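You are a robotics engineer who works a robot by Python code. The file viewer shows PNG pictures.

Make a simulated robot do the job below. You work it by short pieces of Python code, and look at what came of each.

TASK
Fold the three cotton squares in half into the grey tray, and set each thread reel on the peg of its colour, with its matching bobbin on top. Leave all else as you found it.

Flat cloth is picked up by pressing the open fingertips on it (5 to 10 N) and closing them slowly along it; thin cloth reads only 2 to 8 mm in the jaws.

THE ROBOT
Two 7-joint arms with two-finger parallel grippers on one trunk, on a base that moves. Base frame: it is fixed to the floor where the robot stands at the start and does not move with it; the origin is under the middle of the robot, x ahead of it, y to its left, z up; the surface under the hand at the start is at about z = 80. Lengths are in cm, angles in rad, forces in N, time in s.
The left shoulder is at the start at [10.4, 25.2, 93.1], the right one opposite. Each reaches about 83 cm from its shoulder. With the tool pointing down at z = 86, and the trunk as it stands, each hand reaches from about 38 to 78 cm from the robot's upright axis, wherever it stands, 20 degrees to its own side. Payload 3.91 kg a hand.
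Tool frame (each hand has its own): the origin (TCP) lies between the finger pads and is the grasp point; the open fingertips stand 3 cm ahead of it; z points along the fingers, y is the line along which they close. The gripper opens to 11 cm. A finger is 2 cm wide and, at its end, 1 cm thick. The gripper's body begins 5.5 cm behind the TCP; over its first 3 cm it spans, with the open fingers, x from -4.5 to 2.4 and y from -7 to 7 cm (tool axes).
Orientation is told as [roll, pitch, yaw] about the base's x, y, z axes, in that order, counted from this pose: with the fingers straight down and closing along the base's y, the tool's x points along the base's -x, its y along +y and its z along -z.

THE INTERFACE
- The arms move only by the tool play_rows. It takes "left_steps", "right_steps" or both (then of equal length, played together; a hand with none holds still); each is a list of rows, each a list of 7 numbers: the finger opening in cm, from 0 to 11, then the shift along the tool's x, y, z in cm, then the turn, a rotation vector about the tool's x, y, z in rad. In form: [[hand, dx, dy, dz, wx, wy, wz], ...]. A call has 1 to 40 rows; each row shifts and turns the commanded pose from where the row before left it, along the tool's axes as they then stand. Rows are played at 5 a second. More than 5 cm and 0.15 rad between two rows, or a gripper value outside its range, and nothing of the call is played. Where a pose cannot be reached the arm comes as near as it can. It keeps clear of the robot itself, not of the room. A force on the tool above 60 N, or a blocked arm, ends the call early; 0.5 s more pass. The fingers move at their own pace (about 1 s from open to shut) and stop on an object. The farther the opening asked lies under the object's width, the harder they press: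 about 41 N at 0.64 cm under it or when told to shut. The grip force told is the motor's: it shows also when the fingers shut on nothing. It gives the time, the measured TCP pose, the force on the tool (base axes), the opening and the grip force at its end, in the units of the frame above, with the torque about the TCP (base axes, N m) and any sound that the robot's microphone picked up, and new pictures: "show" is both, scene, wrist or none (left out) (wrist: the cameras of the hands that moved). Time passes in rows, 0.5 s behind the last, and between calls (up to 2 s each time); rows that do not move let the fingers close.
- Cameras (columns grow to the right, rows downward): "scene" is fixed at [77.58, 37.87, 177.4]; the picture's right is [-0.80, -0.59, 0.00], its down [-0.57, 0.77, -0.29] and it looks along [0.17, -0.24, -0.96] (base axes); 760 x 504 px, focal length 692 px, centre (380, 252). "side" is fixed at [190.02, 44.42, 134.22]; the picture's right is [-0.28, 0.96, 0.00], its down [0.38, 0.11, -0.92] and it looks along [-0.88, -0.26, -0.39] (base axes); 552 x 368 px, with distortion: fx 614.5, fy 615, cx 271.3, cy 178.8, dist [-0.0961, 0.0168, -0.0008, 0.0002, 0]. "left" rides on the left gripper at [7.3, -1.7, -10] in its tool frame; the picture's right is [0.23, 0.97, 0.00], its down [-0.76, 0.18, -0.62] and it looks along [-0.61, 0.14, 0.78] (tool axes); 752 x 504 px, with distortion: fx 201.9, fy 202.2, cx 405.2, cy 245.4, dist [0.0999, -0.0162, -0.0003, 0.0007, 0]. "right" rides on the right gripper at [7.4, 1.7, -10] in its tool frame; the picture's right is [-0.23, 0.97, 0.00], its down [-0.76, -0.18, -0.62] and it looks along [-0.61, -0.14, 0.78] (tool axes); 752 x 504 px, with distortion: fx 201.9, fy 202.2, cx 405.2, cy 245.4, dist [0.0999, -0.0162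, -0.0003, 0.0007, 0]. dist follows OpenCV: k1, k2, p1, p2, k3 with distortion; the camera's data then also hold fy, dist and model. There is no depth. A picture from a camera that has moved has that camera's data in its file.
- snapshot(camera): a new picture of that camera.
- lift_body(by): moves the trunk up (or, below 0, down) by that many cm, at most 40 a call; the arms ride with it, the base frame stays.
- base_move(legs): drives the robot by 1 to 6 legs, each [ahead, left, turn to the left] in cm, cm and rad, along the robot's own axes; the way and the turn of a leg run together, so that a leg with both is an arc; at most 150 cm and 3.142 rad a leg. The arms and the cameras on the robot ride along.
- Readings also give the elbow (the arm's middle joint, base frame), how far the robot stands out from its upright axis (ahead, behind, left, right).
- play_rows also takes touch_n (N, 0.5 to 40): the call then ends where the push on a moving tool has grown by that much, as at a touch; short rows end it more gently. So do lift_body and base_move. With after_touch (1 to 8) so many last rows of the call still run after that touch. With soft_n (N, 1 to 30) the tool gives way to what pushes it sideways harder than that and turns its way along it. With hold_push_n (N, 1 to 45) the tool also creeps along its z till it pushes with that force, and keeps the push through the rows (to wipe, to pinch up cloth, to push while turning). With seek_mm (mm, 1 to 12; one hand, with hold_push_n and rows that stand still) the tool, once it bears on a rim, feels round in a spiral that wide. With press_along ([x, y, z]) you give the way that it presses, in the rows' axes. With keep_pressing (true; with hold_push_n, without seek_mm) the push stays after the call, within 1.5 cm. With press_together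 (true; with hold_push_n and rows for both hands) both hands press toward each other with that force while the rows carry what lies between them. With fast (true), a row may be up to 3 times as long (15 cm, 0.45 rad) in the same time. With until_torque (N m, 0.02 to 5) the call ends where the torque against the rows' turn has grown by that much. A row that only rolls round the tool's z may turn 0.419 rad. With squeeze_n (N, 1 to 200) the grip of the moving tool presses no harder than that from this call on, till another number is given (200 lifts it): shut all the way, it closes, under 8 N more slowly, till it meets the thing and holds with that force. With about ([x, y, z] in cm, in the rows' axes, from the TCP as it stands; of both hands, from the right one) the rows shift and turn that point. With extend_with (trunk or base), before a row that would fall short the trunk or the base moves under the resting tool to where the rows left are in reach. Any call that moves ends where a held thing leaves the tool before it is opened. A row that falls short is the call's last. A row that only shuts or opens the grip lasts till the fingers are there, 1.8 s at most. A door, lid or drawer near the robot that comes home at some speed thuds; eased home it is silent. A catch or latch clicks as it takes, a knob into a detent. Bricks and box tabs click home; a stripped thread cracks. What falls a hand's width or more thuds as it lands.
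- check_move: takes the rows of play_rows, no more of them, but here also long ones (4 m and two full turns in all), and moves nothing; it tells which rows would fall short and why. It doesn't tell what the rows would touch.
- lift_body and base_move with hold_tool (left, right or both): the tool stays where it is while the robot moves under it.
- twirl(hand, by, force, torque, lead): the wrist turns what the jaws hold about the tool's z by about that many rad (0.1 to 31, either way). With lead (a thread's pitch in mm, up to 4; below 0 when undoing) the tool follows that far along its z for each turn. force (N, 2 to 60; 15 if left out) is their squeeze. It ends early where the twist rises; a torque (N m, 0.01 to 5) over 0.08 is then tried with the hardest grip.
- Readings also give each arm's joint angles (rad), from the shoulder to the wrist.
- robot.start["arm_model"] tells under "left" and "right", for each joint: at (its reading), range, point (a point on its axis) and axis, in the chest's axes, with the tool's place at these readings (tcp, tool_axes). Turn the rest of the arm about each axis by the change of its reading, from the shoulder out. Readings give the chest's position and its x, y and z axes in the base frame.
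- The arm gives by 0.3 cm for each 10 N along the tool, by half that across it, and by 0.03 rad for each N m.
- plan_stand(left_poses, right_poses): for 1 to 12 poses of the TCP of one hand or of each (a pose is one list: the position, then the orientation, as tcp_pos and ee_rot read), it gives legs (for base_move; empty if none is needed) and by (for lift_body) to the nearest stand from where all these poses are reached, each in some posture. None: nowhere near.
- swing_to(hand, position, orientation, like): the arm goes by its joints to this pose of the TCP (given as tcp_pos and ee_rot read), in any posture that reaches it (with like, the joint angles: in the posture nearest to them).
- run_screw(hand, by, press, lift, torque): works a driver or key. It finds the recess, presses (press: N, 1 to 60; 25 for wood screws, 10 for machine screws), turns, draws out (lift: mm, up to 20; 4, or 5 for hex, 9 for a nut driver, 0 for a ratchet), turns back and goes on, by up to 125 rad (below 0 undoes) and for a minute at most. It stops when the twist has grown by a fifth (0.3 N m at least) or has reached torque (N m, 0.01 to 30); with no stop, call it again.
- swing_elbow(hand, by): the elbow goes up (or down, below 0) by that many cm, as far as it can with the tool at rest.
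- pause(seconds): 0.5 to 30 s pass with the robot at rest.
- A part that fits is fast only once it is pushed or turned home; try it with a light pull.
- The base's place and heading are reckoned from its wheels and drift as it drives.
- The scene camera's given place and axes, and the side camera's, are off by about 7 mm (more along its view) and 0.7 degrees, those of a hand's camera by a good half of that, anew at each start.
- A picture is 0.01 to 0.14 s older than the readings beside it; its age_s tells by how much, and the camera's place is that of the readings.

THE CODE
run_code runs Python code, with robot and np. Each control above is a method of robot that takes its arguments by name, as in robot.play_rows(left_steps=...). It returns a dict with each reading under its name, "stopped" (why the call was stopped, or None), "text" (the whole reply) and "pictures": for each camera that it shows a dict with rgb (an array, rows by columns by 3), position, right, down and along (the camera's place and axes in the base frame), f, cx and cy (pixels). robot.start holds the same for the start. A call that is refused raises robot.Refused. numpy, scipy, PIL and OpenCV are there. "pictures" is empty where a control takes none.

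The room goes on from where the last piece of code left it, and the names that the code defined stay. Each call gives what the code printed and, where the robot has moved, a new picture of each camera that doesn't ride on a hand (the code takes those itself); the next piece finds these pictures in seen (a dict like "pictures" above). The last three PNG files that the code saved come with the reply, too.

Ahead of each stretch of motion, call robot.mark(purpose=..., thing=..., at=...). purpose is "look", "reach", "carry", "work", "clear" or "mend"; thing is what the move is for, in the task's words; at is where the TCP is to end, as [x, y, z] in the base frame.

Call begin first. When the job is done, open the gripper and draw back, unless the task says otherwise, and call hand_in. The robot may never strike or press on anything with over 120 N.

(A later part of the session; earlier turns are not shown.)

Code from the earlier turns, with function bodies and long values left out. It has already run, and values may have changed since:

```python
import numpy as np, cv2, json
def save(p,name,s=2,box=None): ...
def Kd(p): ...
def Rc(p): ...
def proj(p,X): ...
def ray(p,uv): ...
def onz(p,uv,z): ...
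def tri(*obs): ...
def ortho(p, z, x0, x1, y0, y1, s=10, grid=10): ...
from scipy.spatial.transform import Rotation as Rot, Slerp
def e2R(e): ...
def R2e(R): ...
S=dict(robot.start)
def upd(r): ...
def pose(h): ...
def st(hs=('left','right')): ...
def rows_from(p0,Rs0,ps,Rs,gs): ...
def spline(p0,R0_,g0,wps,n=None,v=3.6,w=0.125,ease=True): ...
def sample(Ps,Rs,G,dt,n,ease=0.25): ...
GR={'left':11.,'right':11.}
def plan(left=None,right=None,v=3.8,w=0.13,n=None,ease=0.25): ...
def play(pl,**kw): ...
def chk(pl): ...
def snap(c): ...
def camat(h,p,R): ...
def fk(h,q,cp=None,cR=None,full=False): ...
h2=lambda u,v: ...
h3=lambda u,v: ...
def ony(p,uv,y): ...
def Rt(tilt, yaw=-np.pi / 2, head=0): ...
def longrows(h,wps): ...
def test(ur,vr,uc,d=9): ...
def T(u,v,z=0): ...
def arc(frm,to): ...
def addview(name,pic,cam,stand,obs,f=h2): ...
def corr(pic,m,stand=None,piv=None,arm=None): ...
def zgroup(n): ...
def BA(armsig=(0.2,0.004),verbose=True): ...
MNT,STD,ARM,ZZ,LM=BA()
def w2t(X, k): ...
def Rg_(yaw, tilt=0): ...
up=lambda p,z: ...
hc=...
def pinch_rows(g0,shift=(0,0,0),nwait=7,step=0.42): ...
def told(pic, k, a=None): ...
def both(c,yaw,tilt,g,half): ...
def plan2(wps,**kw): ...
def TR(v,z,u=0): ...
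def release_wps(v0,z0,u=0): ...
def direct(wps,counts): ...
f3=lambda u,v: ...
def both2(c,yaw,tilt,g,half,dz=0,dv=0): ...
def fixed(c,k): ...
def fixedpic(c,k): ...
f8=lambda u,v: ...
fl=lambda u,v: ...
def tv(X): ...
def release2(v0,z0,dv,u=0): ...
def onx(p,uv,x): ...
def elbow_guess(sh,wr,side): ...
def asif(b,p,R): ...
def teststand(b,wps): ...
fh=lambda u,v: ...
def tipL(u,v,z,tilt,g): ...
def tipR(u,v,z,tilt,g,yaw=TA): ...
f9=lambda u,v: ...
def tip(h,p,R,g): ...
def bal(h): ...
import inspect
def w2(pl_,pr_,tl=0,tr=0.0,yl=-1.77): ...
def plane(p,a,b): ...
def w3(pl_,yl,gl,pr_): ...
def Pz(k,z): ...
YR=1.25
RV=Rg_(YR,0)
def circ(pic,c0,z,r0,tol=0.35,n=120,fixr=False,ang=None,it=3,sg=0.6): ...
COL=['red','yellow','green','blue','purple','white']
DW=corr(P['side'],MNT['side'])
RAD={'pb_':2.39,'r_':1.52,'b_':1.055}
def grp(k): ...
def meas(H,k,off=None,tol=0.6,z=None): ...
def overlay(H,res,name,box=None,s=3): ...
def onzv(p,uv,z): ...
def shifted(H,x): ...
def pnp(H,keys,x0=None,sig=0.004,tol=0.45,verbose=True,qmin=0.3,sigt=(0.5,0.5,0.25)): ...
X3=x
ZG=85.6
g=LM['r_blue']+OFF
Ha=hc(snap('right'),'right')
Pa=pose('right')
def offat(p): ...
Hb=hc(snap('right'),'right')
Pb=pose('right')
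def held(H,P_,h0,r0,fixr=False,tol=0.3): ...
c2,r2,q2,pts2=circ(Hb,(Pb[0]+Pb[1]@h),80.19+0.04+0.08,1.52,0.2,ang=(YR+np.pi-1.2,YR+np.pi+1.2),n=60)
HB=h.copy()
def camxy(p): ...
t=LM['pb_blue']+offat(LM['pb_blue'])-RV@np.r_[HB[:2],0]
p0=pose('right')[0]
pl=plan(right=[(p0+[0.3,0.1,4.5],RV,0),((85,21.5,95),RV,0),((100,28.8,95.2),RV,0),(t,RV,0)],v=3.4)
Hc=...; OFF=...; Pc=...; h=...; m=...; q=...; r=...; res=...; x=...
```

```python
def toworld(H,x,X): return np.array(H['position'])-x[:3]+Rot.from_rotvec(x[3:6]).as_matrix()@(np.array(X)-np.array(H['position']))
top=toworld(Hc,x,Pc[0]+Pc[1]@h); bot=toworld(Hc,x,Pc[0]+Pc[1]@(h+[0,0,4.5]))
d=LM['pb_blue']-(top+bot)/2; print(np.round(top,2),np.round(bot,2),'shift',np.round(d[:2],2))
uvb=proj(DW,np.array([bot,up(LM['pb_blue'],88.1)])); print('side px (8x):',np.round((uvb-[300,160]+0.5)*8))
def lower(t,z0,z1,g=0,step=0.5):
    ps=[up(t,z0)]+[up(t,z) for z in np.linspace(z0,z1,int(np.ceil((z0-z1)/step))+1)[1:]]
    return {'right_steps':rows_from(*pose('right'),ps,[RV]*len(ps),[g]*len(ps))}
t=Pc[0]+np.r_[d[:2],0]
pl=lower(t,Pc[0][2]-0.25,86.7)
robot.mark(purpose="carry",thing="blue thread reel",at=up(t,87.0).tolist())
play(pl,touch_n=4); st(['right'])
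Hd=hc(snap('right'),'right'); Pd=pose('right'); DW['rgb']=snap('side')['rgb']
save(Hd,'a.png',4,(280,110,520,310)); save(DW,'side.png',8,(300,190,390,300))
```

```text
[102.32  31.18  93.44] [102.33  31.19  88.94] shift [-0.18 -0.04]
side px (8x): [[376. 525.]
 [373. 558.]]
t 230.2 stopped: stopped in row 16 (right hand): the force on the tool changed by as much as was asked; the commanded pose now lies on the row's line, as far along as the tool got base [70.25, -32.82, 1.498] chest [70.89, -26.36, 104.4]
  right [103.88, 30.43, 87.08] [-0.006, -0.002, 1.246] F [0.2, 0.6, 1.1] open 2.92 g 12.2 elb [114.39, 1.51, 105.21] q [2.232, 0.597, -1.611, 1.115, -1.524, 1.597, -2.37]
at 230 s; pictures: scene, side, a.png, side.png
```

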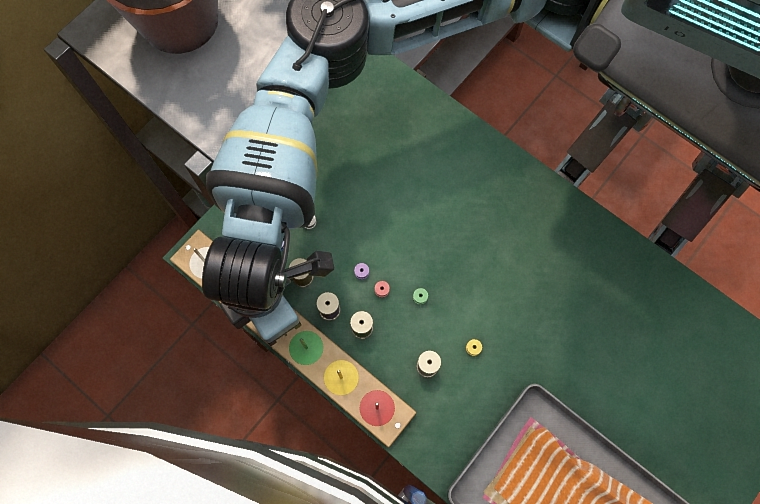

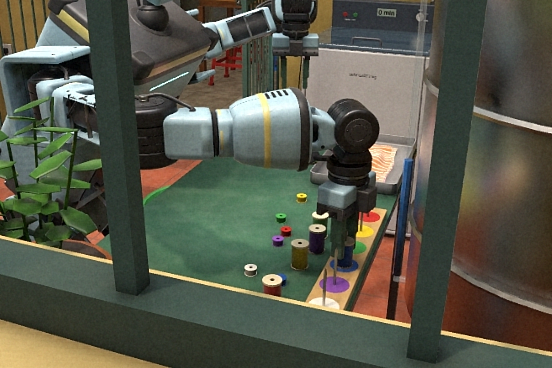

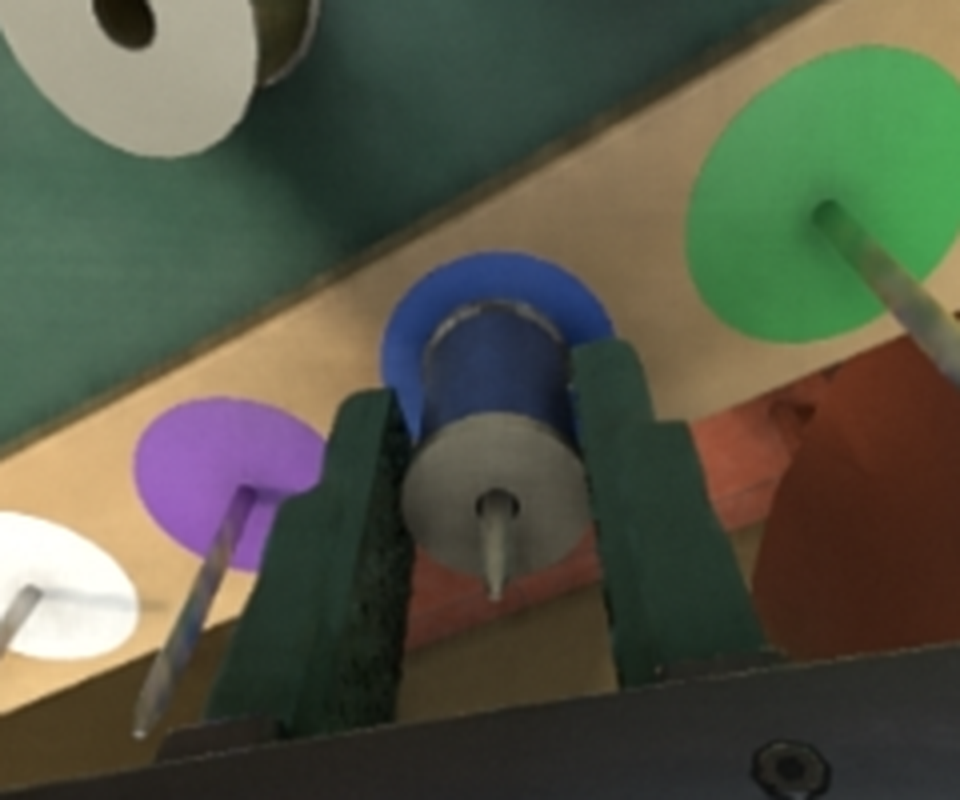

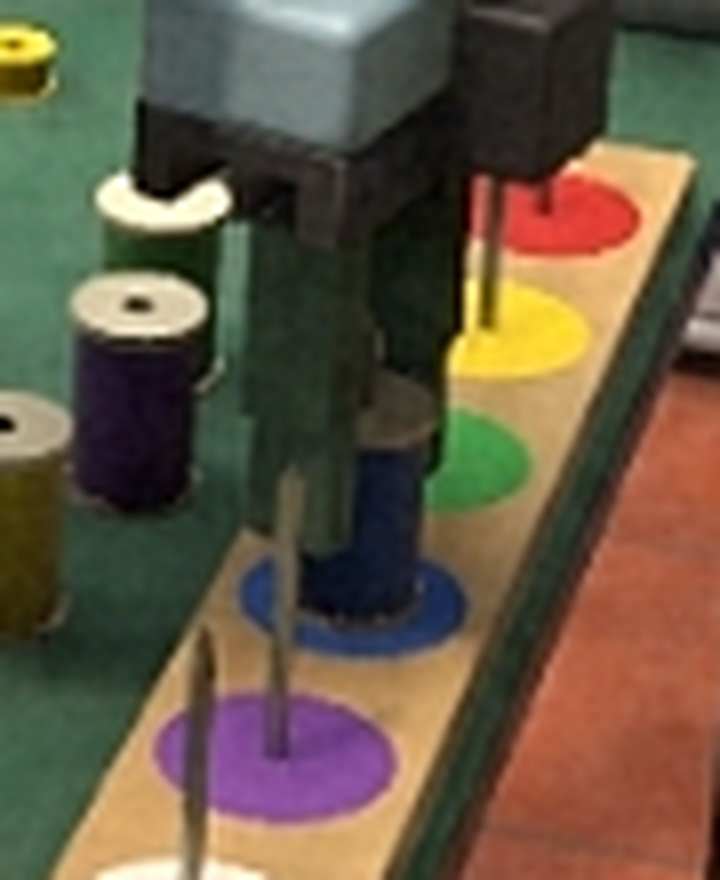

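```python
OB=[(np.array([72.15,17.37]),np.array([1.74,-0.39])),(LM['pb_blue'][:2].copy(),Pd[0][:2]-LM['pb_blue'][:2])]
PLACED={}
def toff(p):
    """told TCP - world, from what was measured near by"""
    p=np.array(p[:2]); base=lambda q:np.array([1.74,-0.39-0.0056*(q[0]-72)-0.011*(q[1]-17)])
    w=np.array([1/(4+np.sum((q-p)**2)) for q,o in OB]+[1/200]); e=np.array([o-base(q) for q,o in OB]+[[0,0]])
    return np.r_[base(p)+w@e/w.sum(),0]
LIVE=set(['pb_'+c for c in COL]+['r_'+c for c in COL]+['b_'+c for c in COL])
def placed(k):
    c=k[k.index('_')+1:]; LM[k]=np.r_[LM['pb_'+c][:2],86.03 if k[0]=='r' else 87.1]; LIVE.discard(k); PLACED[k]=1
placed('r_blue')
def look(skip=()):
    global OFF
    H=hc(snap('right'),'right'); P_=pose('right'); OFF=offat(np.array(H['position'])[:2]-[1.8,-0.5])+[-0.03,-0.03,0.02]
    x,C,res=pnp(H,[k for k in sorted(LIVE) if k not in skip],x0=np.r_[OFF,0,-0.003,0.0056],verbose=False,qmin=0.5)
    e=[np.linalg.norm(onz(C,proj(C,np.r_[m[0],m[4]][None])[0],m[4])[:2]-m[0]) for m in res]
    print('pnp',np.round(x[:3],2),np.round(x[3:],4),len(res),'marks')
    return H,P_,x,C,res
def pick(k,name,zg,g,via,R=None,v=3.0):
    R=RV if R is None else R
    t=LM[k]+toff(LM[k]); t[2]=zg
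    pl=plan(right=via+[(up(t,zg+3.6),R,g),(t,R,g)],v=v); r=chk(pl)
    assert 'short' not in r['text']
    robot.mark(purpose="reach",thing=name,at=t.tolist())
    play(pl); st(['right'])
    H,P_,x,C,res=look()
    o=toworld(H,x,P_[0]); rel=P_[1].T@(LM[k]-o); print(k,'in tool frame',np.round(rel,2))
    OB.append((o[:2],P_[0][:2]-o[:2]))
    return H,P_,x,C,res,rel
def letgo(name,g,rise):
    p,R=pose('right'); robot.mark(purpose="clear",thing=name,at=(p+[0,0,rise]).tolist())
    play({'right_steps':[[g,0,0,0,0,0,0],[g,0,0,-0.1,0,0,0],[g,0,0,-rise*0.4,0,0,0],[g,0,0,-(rise*0.6-0.1),0,0,0]]})
letgo('blue thread reel',4.2,4.2); st(['right'])
p0=pose('right')[0]
H,P_,x,C,res,rel=pick('r_yellow','yellow thread reel',85.6,4.2,[(p0+[-0.3,-2.6,0.1],RV,4.2)])
overlay(C,res,'a.png',(150,60,620,340),3)
```

```text
t 231.7 stopped: None base [70.25, -32.82, 1.498] chest [70.89, -26.35, 104.4]
  right [103.88, 30.46, 91.29] [-0.006, -0.002, 1.246] F [0.2, 0.4, 0.2] open 4.22 g 0.1 elb [114.0, 1.49, 106.99] q [2.293, 0.585, -1.588, 1.089, -1.504, 1.672, -2.381]
5 rows: every row is in reach
t 233.0 stopped: None base [70.25, -32.82, 1.498] chest [70.9, -26.36, 104.4]
  right [104.4, 22.89, 85.52] [-0.003, 0.004, 1.246] F [0.0, 0.5, 0.4] open 4.22 g 0.2 elb [120.29, -3.4, 104.19] q [2.201, 0.829, -1.59, 1.541, -1.545, 1.585, -2.176]
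pnp [ 1.72 -0.54  0.12] [ 0.0018 -0.0039  0.0076] 12 marks
r_yellow in tool frame [-0.13  0.02  0.74]
at 233 s; pictures: scene, side, a.png
```

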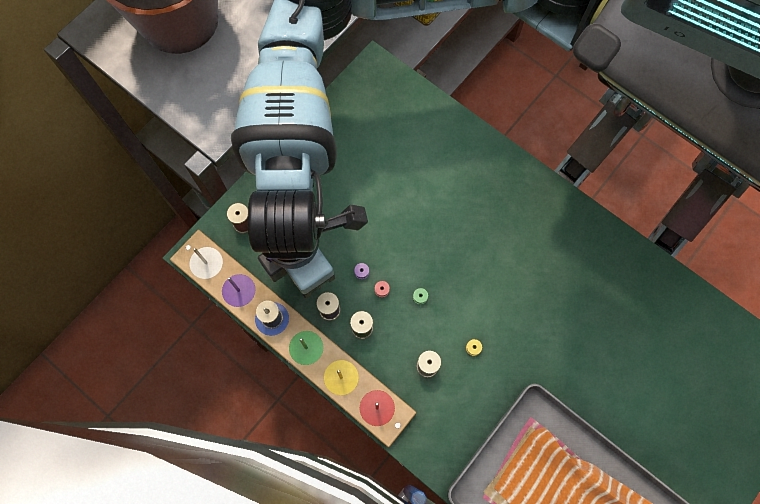

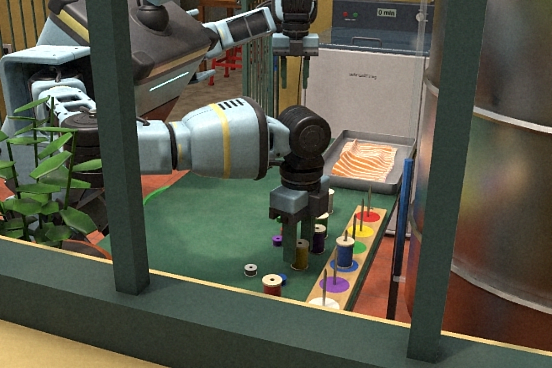

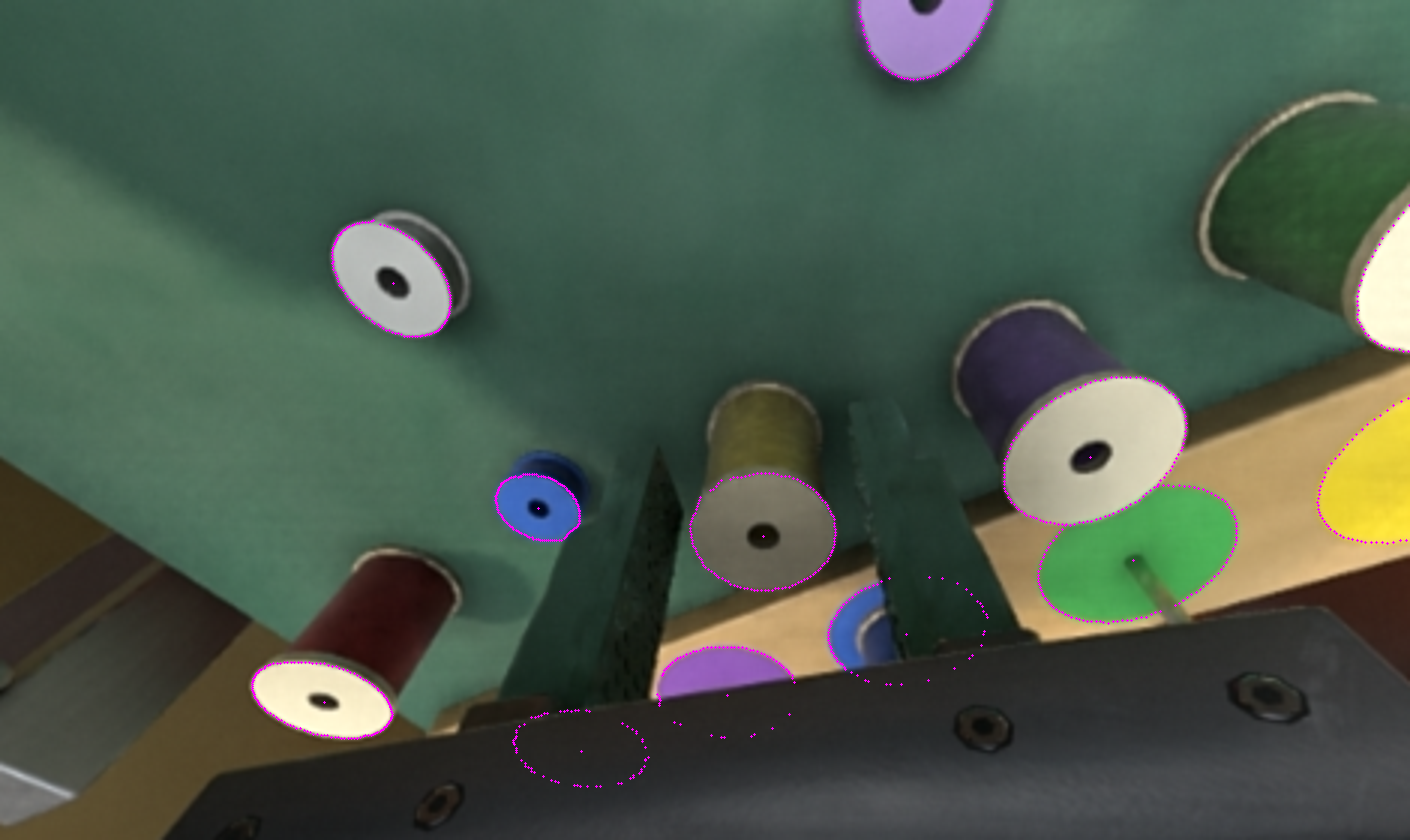

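```python
src=inspect.getsource(circ).replace("ok=(j>1)&(j<len(rs)-2)&(gm>0.25*np.median(gm)); pts=(c+D*rs[j][:,None])[ok]",
 "u2=uv.reshape(n,len(rs),2)[np.arange(n),j]; ok=(j>1)&(j<len(rs)-2)&(gm>0.35)&(u2[:,0]>2)&(u2[:,0]<im.shape[1]-3)&(u2[:,1]>2)\n        if im.shape[1]==752: ok&=u2[:,1]<318-(u2[:,0]-218)*0.151-2\n        pts=(c+D*rs[j][:,None])[ok]\n        if len(pts)<12: return c,r,0,pts")
exec(src)
HGT={'r':4.5,'b':1.07}
def grab(k,rel,sq=14):
    upd(robot.play_rows(right_steps=[[0,0,0,0,0,0,0]],squeeze_n=sq)); GR['right']=0; st(['right'])
    H=hc(snap('right'),'right'); P_=pose('right')
    h,r,q,m=held(H,P_,np.array([rel[0],0,rel[2]]),RAD[grp(k)]-0.01); print('bore',np.round(h,2),'r %.2f q %.2f'%(r,q))
    LIVE.discard(k)
    return H,P_,h,m
def carry(k,name,h,zclear=88.95,v=3.4,R=None):
    R=RV if R is None else R
    c=k[k.index('_')+1:]; pg=LM['pb_'+c]; p0,Q0=pose('right')
    t=pg+toff(pg)-R@np.r_[h[:2],0]; t[2]=zclear+HGT[k[0]]+h[2]+0.05
    d=t-p0; d[2]=0; L=np.linalg.norm(d); u=d/L; zt=t[2]+0.6
    sl=Slerp([0,1],Rot.from_matrix([Q0,R])); q=lambda s:sl(s).as_matrix()
    wp=[(up(p0+u*0.2,p0[2]+5.0),q(0),0),(up(p0+u*min(0.33*L,6),zt-0.2),q(0.4),0)]
    if L>12: wp.append((up(t-u*3.5,zt),q(0.9),0))
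    wp.append((t,R,0))
    pl=plan(right=wp,v=v); r=chk(pl); assert 'short' not in r['text']
    robot.mark(purpose="carry",thing=name,at=t.tolist())
    play(pl); st(['right'])
    H,P_,x,C,res=look()
    h2_,r,q_,m=held(H,P_,h,RAD[grp(k)]-0.01); print('bore',np.round(h2_,2),'r %.2f q %.2f'%(r,q_))
    top=toworld(H,x,P_[0]+P_[1]@h2_); bot=toworld(H,x,P_[0]+P_[1]@(h2_+[0,0,HGT[k[0]]]))
    dd=pg-(top+bot)/2; print('top',np.round(top,2),'bottom',np.round(bot,2),'shift',np.round(dd[:2],2))
    o=toworld(H,x,P_[0]); OB.append((o[:2],P_[0][:2]-o[:2]))
    return H,P_,x,C,res,dd,bot
Hb,Pb,h,m=grab('r_yellow',rel)
assert 2.7<S['right_opening']<3.1
H,P_,x,C,res,dd,bot=carry('r_yellow','yellow thread reel',h)
overlay(C,res,'a.png',(150,60,620,340),3)
def sideview(c,name='side.png'):
    DW['rgb']=snap('side')['rgb']; u,v=proj(DW,up(LM['pb_'+c],88)[None])[0]; save(DW,name,9,(int(u)-35,int(v)-50,int(u)+35,int(v)+45))
sideview('yellow')
```

```text
t 234.4 stopped: None base [70.25, -32.82, 1.498] chest [70.89, -26.36, 104.4]
  right [104.35, 22.94, 85.53] [0.003, -0.002, 1.246] F [0.2, 0.5, 0.4] open 2.92 g 11.6 elb [120.41, -3.51, 104.09] q [2.199, 0.831, -1.588, 1.543, -1.546, 1.578, -2.176]
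bore [-0.05  0.01  0.74] r 1.51 q 0.77
8 rows: every row is in reach
t 236.5 stopped: None base [70.25, -32.82, 1.498] chest [70.89, -26.36, 104.4]
  right [91.07, 31.19, 94.24] [0.002, 0.006, 1.256] F [0.3, 0.3, 0.2] open 2.92 g 11.1 elb [106.4, 4.79, 108.71] q [2.33, 0.333, -1.56, 1.019, -1.464, 1.71, -2.203]
pnp [ 1.83 -0.56  0.06] [ 0.0009 -0.0052  0.0059] 13 marks
bore [-0.03  0.02  0.74] r 1.51 q 0.73
top [89.24 31.82 93.46] bottom [89.24 31.8  88.96] shift [0.11 0.09]
at 236 s; pictures: scene, side, a.png, side.png
```

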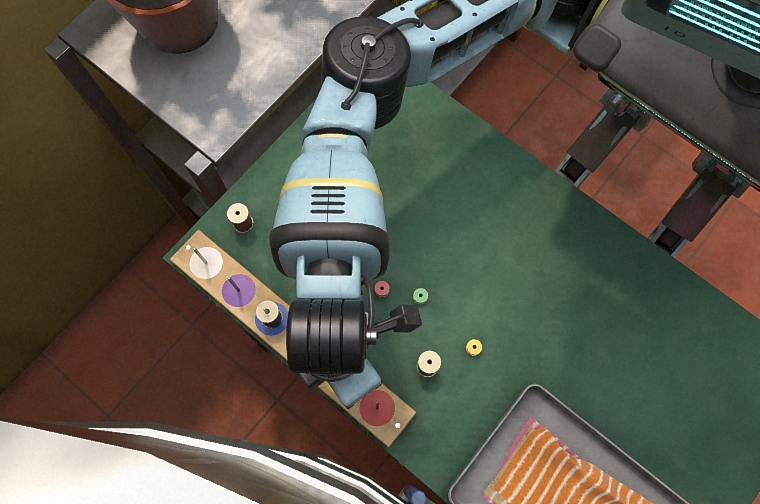

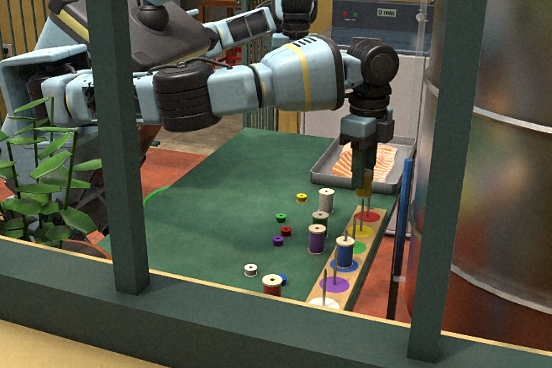

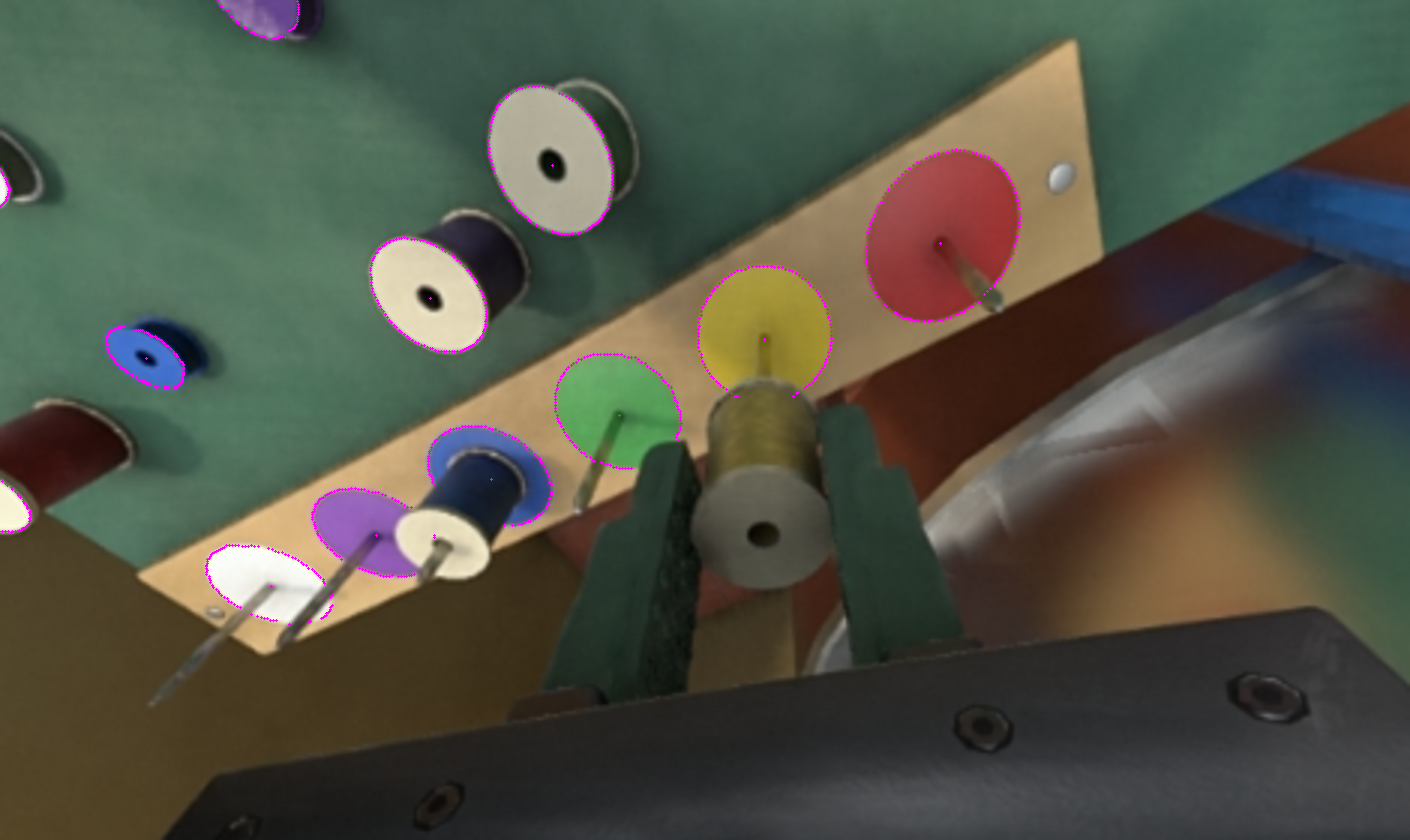

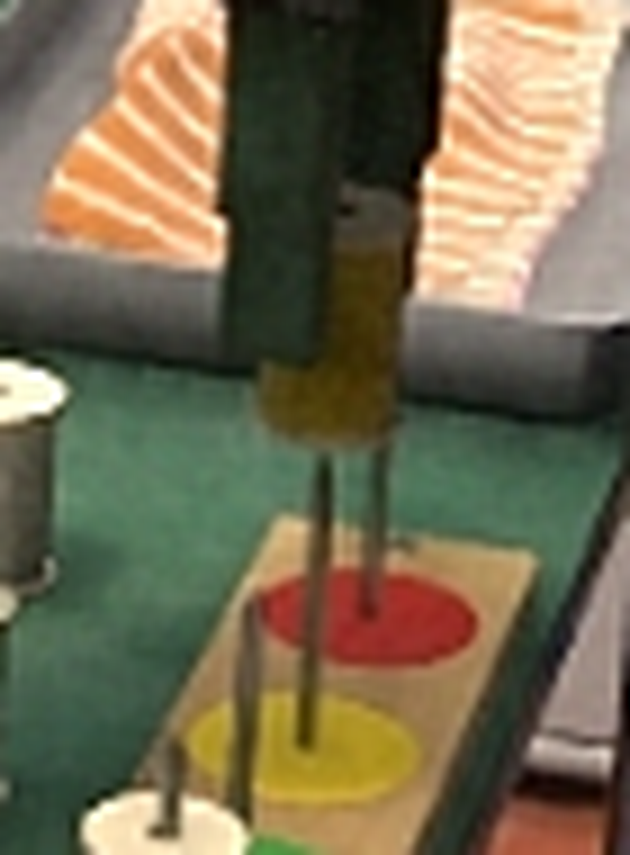

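```python
def setdown(k,name,P_,dd,bot,tn=4,R=None):
    zb=81.53 if k[0]=='r' else 86.03
    t=P_[0]+np.r_[dd[:2],0]; z1=P_[0][2]-(bot[2]-zb)
    pl=lower(t,P_[0][2]-0.25,z1-0.4)
    robot.mark(purpose="carry",thing=name,at=up(t,z1).tolist())
    play(pl,touch_n=tn); st(['right']); e=pose('right')[0][2]-z1; print('seat height error %.2f'%e)
    H=hc(snap('right'),'right'); save(H,'seat.png',4,(300,130,500,300))
    return e
e=setdown('r_yellow','yellow thread reel',P_,dd,bot)
assert abs(e)<0.3 and S['stopped']
placed('r_yellow'); letgo('yellow thread reel',4.0,4.4)
p0=pose('right')[0]
H,P_,x,C,res,rel=pick('r_green','green thread reel',85.9,4.0,[(p0+[-0.2,-2.6,0.1],RV,4.0)])
overlay(C,res,'a.png',(150,60,620,340),3)
```

```text
t 240.6 stopped: stopped in row 17 (right hand): the force on the tool changed by as much as was asked; the commanded pose now lies on the row's line, as far along as the tool got base [70.25, -32.82, 1.499] chest [70.89, -26.37, 104.4]
  right [91.2, 31.29, 86.92] [-0.004, -0.003, 1.246] F [0.1, 0.2, 1.1] open 2.92 g 11.5 elb [107.28, 4.99, 105.1] q [2.22, 0.36, -1.593, 1.08, -1.527, 1.595, -2.168]
seat height error 0.11
5 rows: every row is in reach
t 243.6 stopped: None base [70.25, -32.82, 1.498] chest [70.9, -26.35, 104.4]
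  right [92.99, 24.0, 85.84] [-0.006, -0.003, 1.246] F [0.2, 0.6, 0.4] open 4.0 g 0.1 elb [114.19, 1.59, 104.31] q [2.199, 0.59, -1.58, 1.52, -1.546, 1.588, -1.958]
pnp [ 1.76 -0.48  0.09] [ 0.0006 -0.0027  0.0076] 10 marks
r_green in tool frame [-0.03 -0.02  1.08]
at 244 s; pictures: scene, side, seat.png, a.png
```

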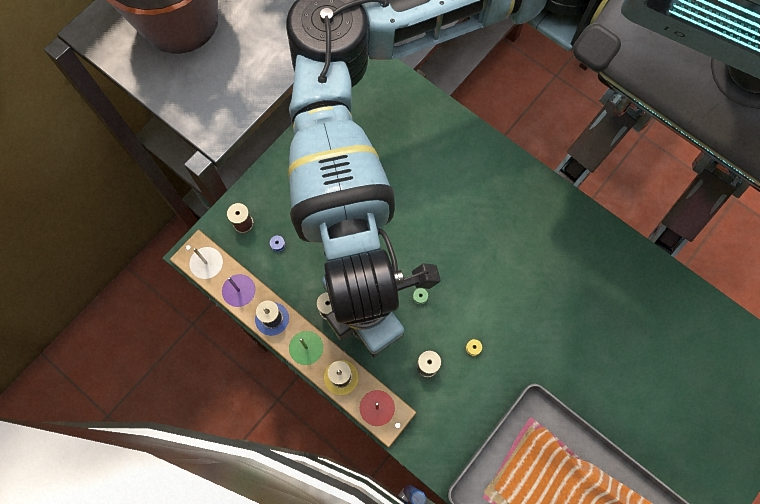

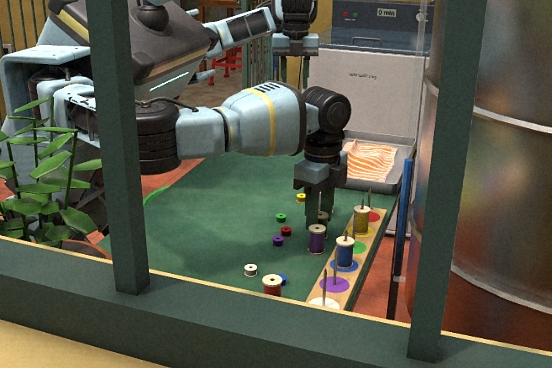

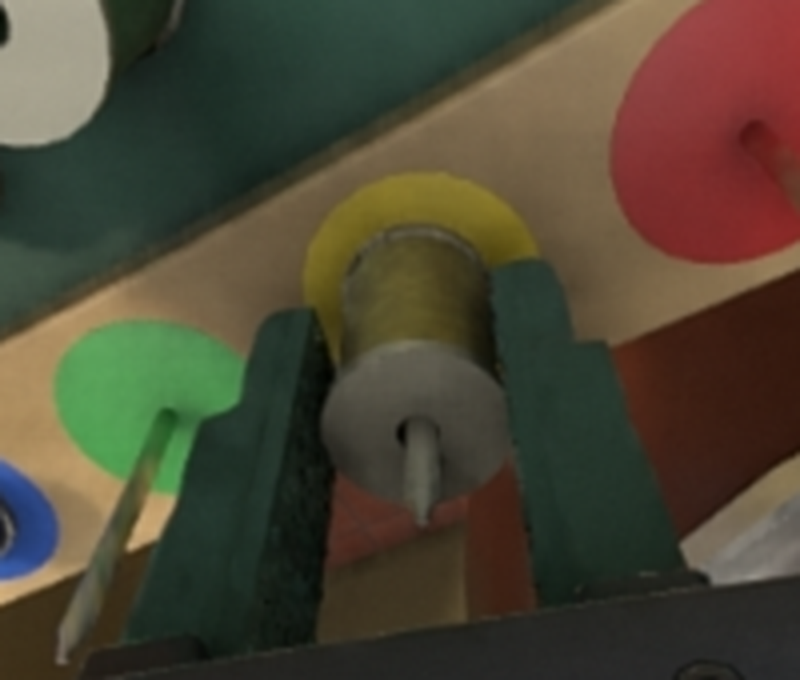

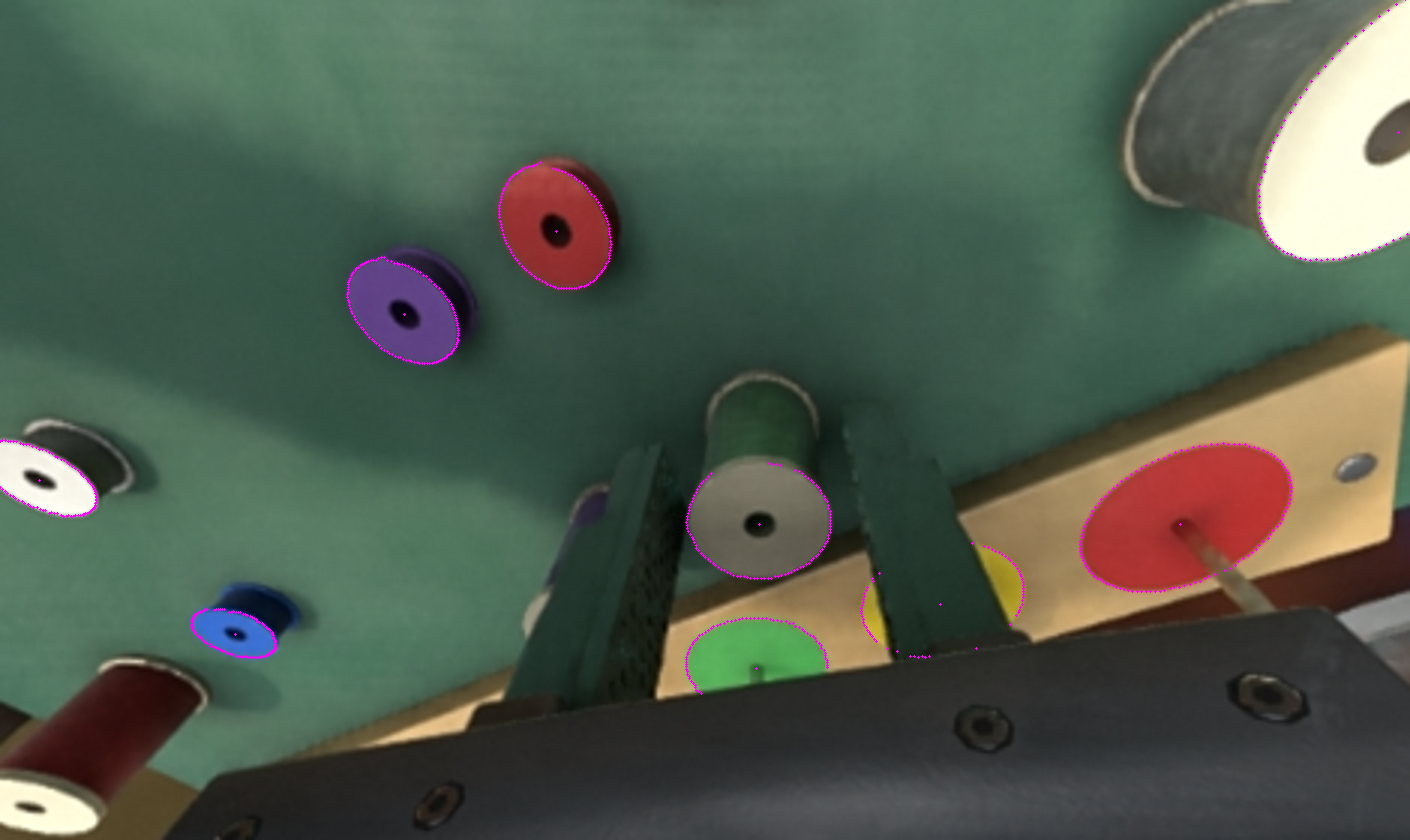

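```python
Hb,Pb,h,m=grab('r_green',rel)
assert 2.7<S['right_opening']<3.1
H,P_,x,C,res,dd,bot=carry('r_green','green thread reel',h)
overlay(C,res,'b.png',(200,80,600,320),2)
assert np.linalg.norm(dd[:2])<0.35 and len(res)>=6
e=setdown('r_green','green thread reel',P_,dd,bot)
assert abs(e)<0.3 and S['stopped']
placed('r_green'); letgo('green thread reel',4.1,4.2)
p0=pose('right')[0]
H,P_,x,C,res,rel=pick('r_purple','purple thread reel',85.6,4.2,[(p0+[-0.3,-2.4,0.1],RV,4.2)])
overlay(C,res,'a.png',(150,60,620,340),3)
```

```text
t 244.7 stopped: None base [70.25, -32.82, 1.498] chest [70.89, -26.36, 104.4]
  right [93.0, 24.03, 85.89] [0.0, 0.002, 1.253] F [0.2, 0.4, 0.5] open 2.92 g 10.9 elb [114.19, 1.59, 104.31] q [2.199, 0.59, -1.576, 1.515, -1.541, 1.588, -1.969]
bore [0.04 0.01 1.08] r 1.50 q 0.83
6 rows: every row is in reach
t 246.4 stopped: None base [70.25, -32.82, 1.498] chest [70.89, -26.37, 104.42]
  right [97.59, 30.83, 94.59] [-0.002, -0.002, 1.246] F [0.0, 0.3, 0.4] open 2.92 g 10.9 elb [110.5, 3.19, 108.59] q [2.332, 0.464, -1.552, 1.063, -1.487, 1.726, -2.281]
pnp [ 1.84 -0.57  0.07] [ 0.0003 -0.005   0.0063] 10 marks
bore [0.03 0.04 1.08] r 1.52 q 0.72
top [95.72 31.42 93.47] bottom [95.75 31.42 88.97] shift [0.01 0.11]
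t 250.5 stopped: stopped in row 17 (right hand): the force on the tool changed by as much as was asked; the commanded pose now lies on the row's line, as far along as the tool got base [70.25, -32.82, 1.499] chest [70.89, -26.37, 104.42]
  right [97.52, 31.0, 87.31] [-0.002, -0.004, 1.253] F [0.3, 0.2, 1.1] open 2.92 g 10.9 elb [111.2, 3.28, 105.0] q [2.218, 0.485, -1.574, 1.114, -1.541, 1.611, -2.265]
seat height error 0.16
5 rows: every row is in reach
t 253.4 stopped: None base [70.25, -32.82, 1.498] chest [70.9, -26.36, 104.42]
  right [98.29, 24.66, 85.56] [0.002, 0.002, 1.244] F [0.0, 0.4, 0.5] open 4.12 g 0.0 elb [116.7, -0.09, 103.8] q [2.18, 0.681, -1.559, 1.485, -1.557, 1.593, -2.08]
pnp [ 1.72 -0.52  0.08] [-0.0006 -0.0018  0.0078] 8 marks
r_purple in tool frame [ 0.03 -0.05  0.79]
at 253 s; pictures: scene, side, b.png, seat.png, a.png
```

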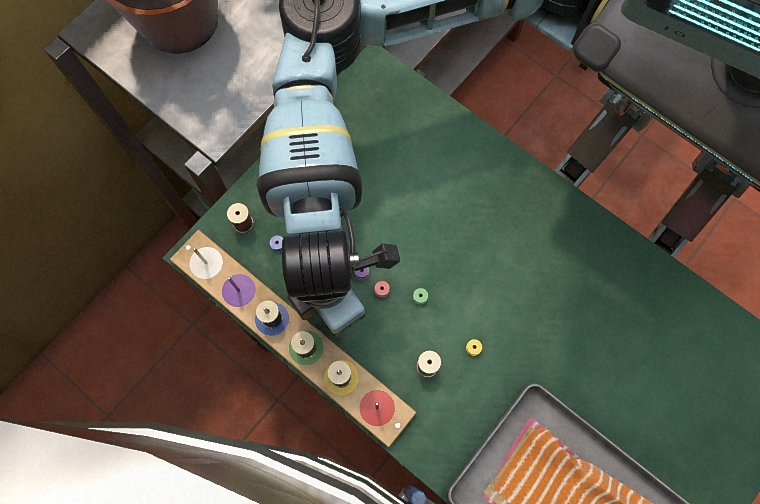

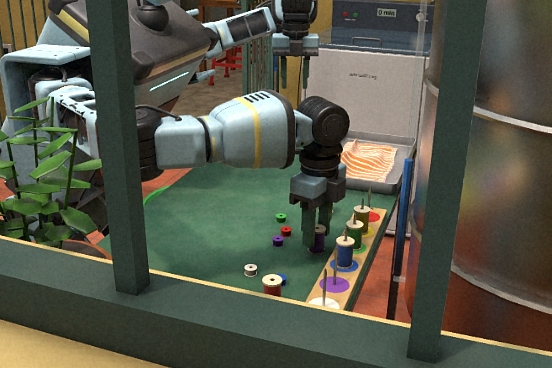

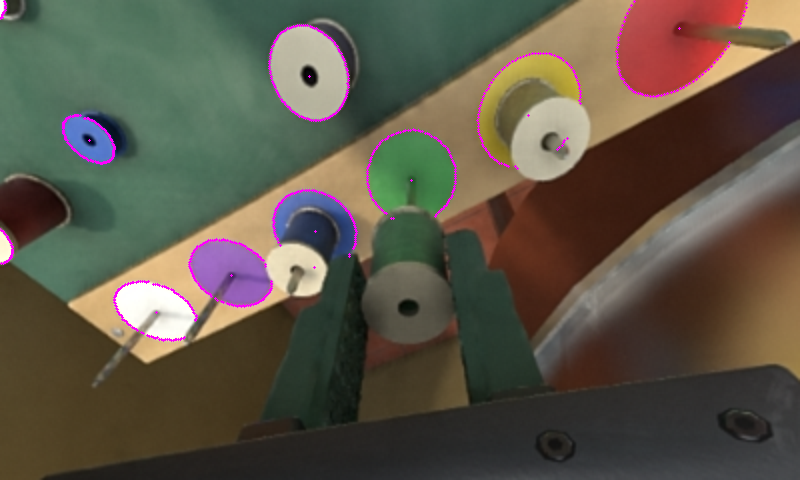

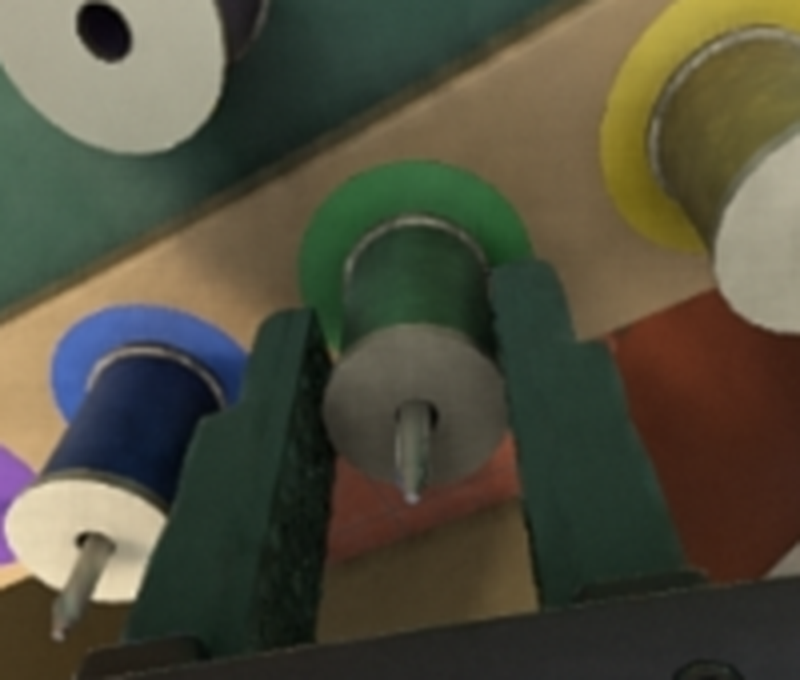

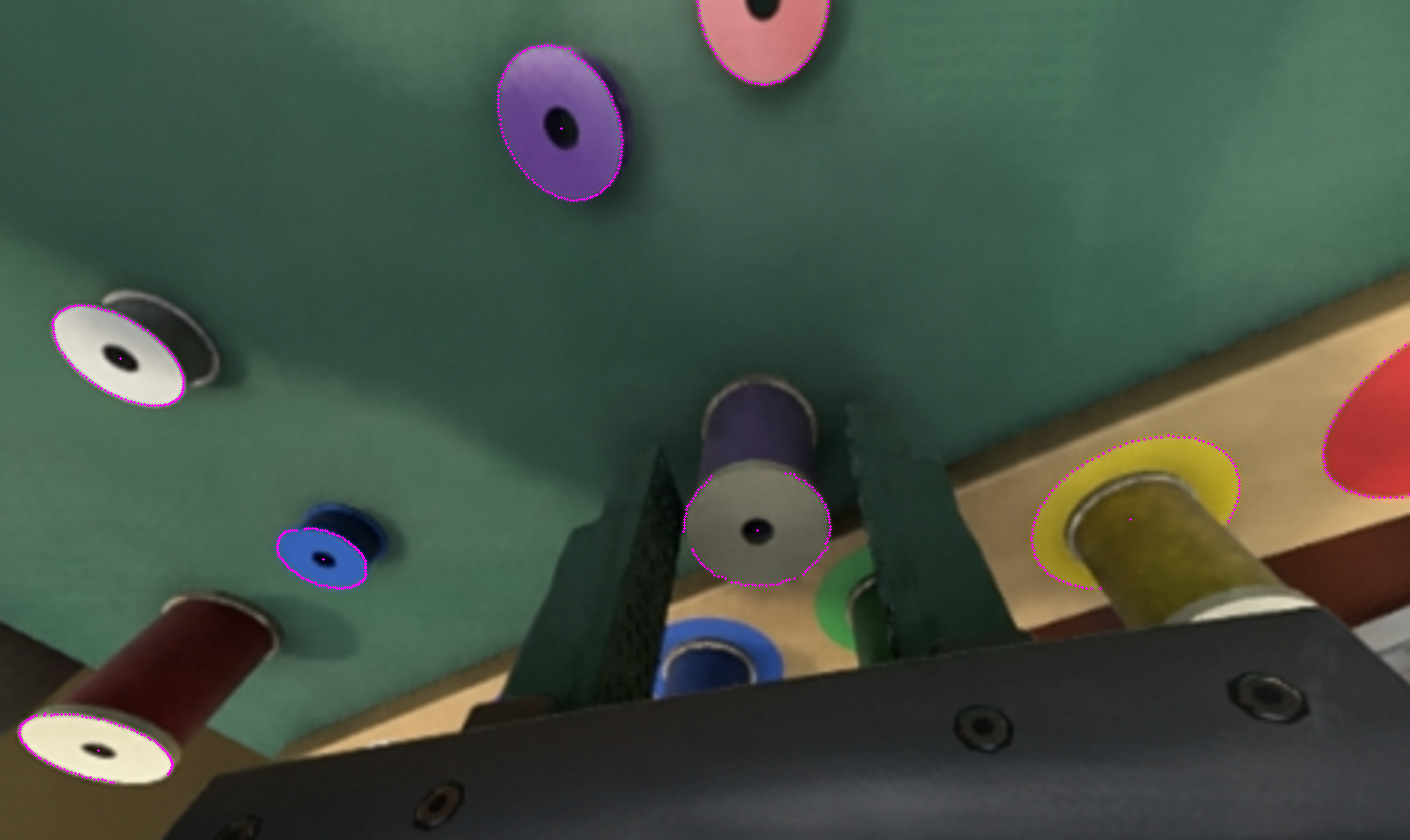

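```python
Hb,Pb,h,m=grab('r_purple',rel)
assert 2.7<S['right_opening']<3.1
H,P_,x,C,res,dd,bot=carry('r_purple','purple thread reel',h)
overlay(C,res,'b.png',(200,80,600,320),2)
assert np.linalg.norm(dd[:2])<0.35 and len(res)>=6
e=setdown('r_purple','purple thread reel',P_,dd,bot)
assert abs(e)<0.3 and S['stopped']
placed('r_purple'); letgo('purple thread reel',4.1,4.4)
p0=pose('right')[0]
H,P_,x,C,res,rel=pick('r_red','red thread reel',85.6,4.2,[(p0+[0.3,-3.0,0.2],RV,4.2)])
overlay(C,res,'a.png',(150,20,750,340),2)
```

```text
t 254.7 stopped: None base [70.25, -32.82, 1.498] chest [70.89, -26.36, 104.42]
  right [98.29, 24.66, 85.57] [0.002, 0.002, 1.244] F [0.0, 0.5, 0.6] open 2.92 g 12.0 elb [116.7, -0.09, 103.8] q [2.18, 0.681, -1.559, 1.485, -1.557, 1.593, -2.08]
bore [0.04 0.01 0.79] r 1.52 q 0.69
7 rows: every row is in reach
t 256.6 stopped: None base [70.25, -32.82, 1.498] chest [70.88, -26.44, 104.87]
  right [110.33, 30.14, 94.18] [0.002, -0.002, 1.255] F [0.0, 0.3, 0.3] open 2.92 g 11.8 elb [115.81, 0.21, 107.8] q [2.297, 0.648, -1.517, 0.991, -1.552, 1.744, -2.548]
pnp [ 1.71 -0.67  0.04] [-0.0002 -0.0045  0.0061] 7 marks
bore [0.04 0.02 0.79] r 1.52 q 0.72
top [108.59  30.8   93.36] bottom [108.61  30.81  88.86] shift [-0.05 -0.04]
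t 260.5 stopped: stopped in row 16 (right hand): the force on the tool changed by as much as was asked; the commanded pose now lies on the row's line, as far along as the tool got base [70.25, -32.82, 1.499] chest [70.88, -26.45, 104.87]
  right [110.27, 30.07, 86.98] [0.0, -0.003, 1.253] F [0.1, 0.3, 1.1] open 2.92 g 11.8 elb [116.61, -0.11, 104.39] q [2.176, 0.679, -1.529, 1.054, -1.587, 1.621, -2.519]
seat height error 0.13
6 rows: every row is in reach
t 263.6 stopped: None base [70.25, -32.82, 1.498] chest [70.88, -26.31, 104.27]
  right [116.66, 21.68, 85.66] [-0.003, 0.005, 1.245] F [0.1, 0.5, 0.6] open 4.12 g 0.0 elb [124.09, -8.08, 102.99] q [2.143, 1.009, -1.494, 1.421, -1.59, 1.635, -2.473]
pnp [ 1.62 -0.63  0.09] [ 0.0006 -0.0026  0.0093] 5 marks
r_red in tool frame [0.01 0.07 0.9 ]
at 264 s; pictures: scene, side, b.png, seat.png, a.png
```

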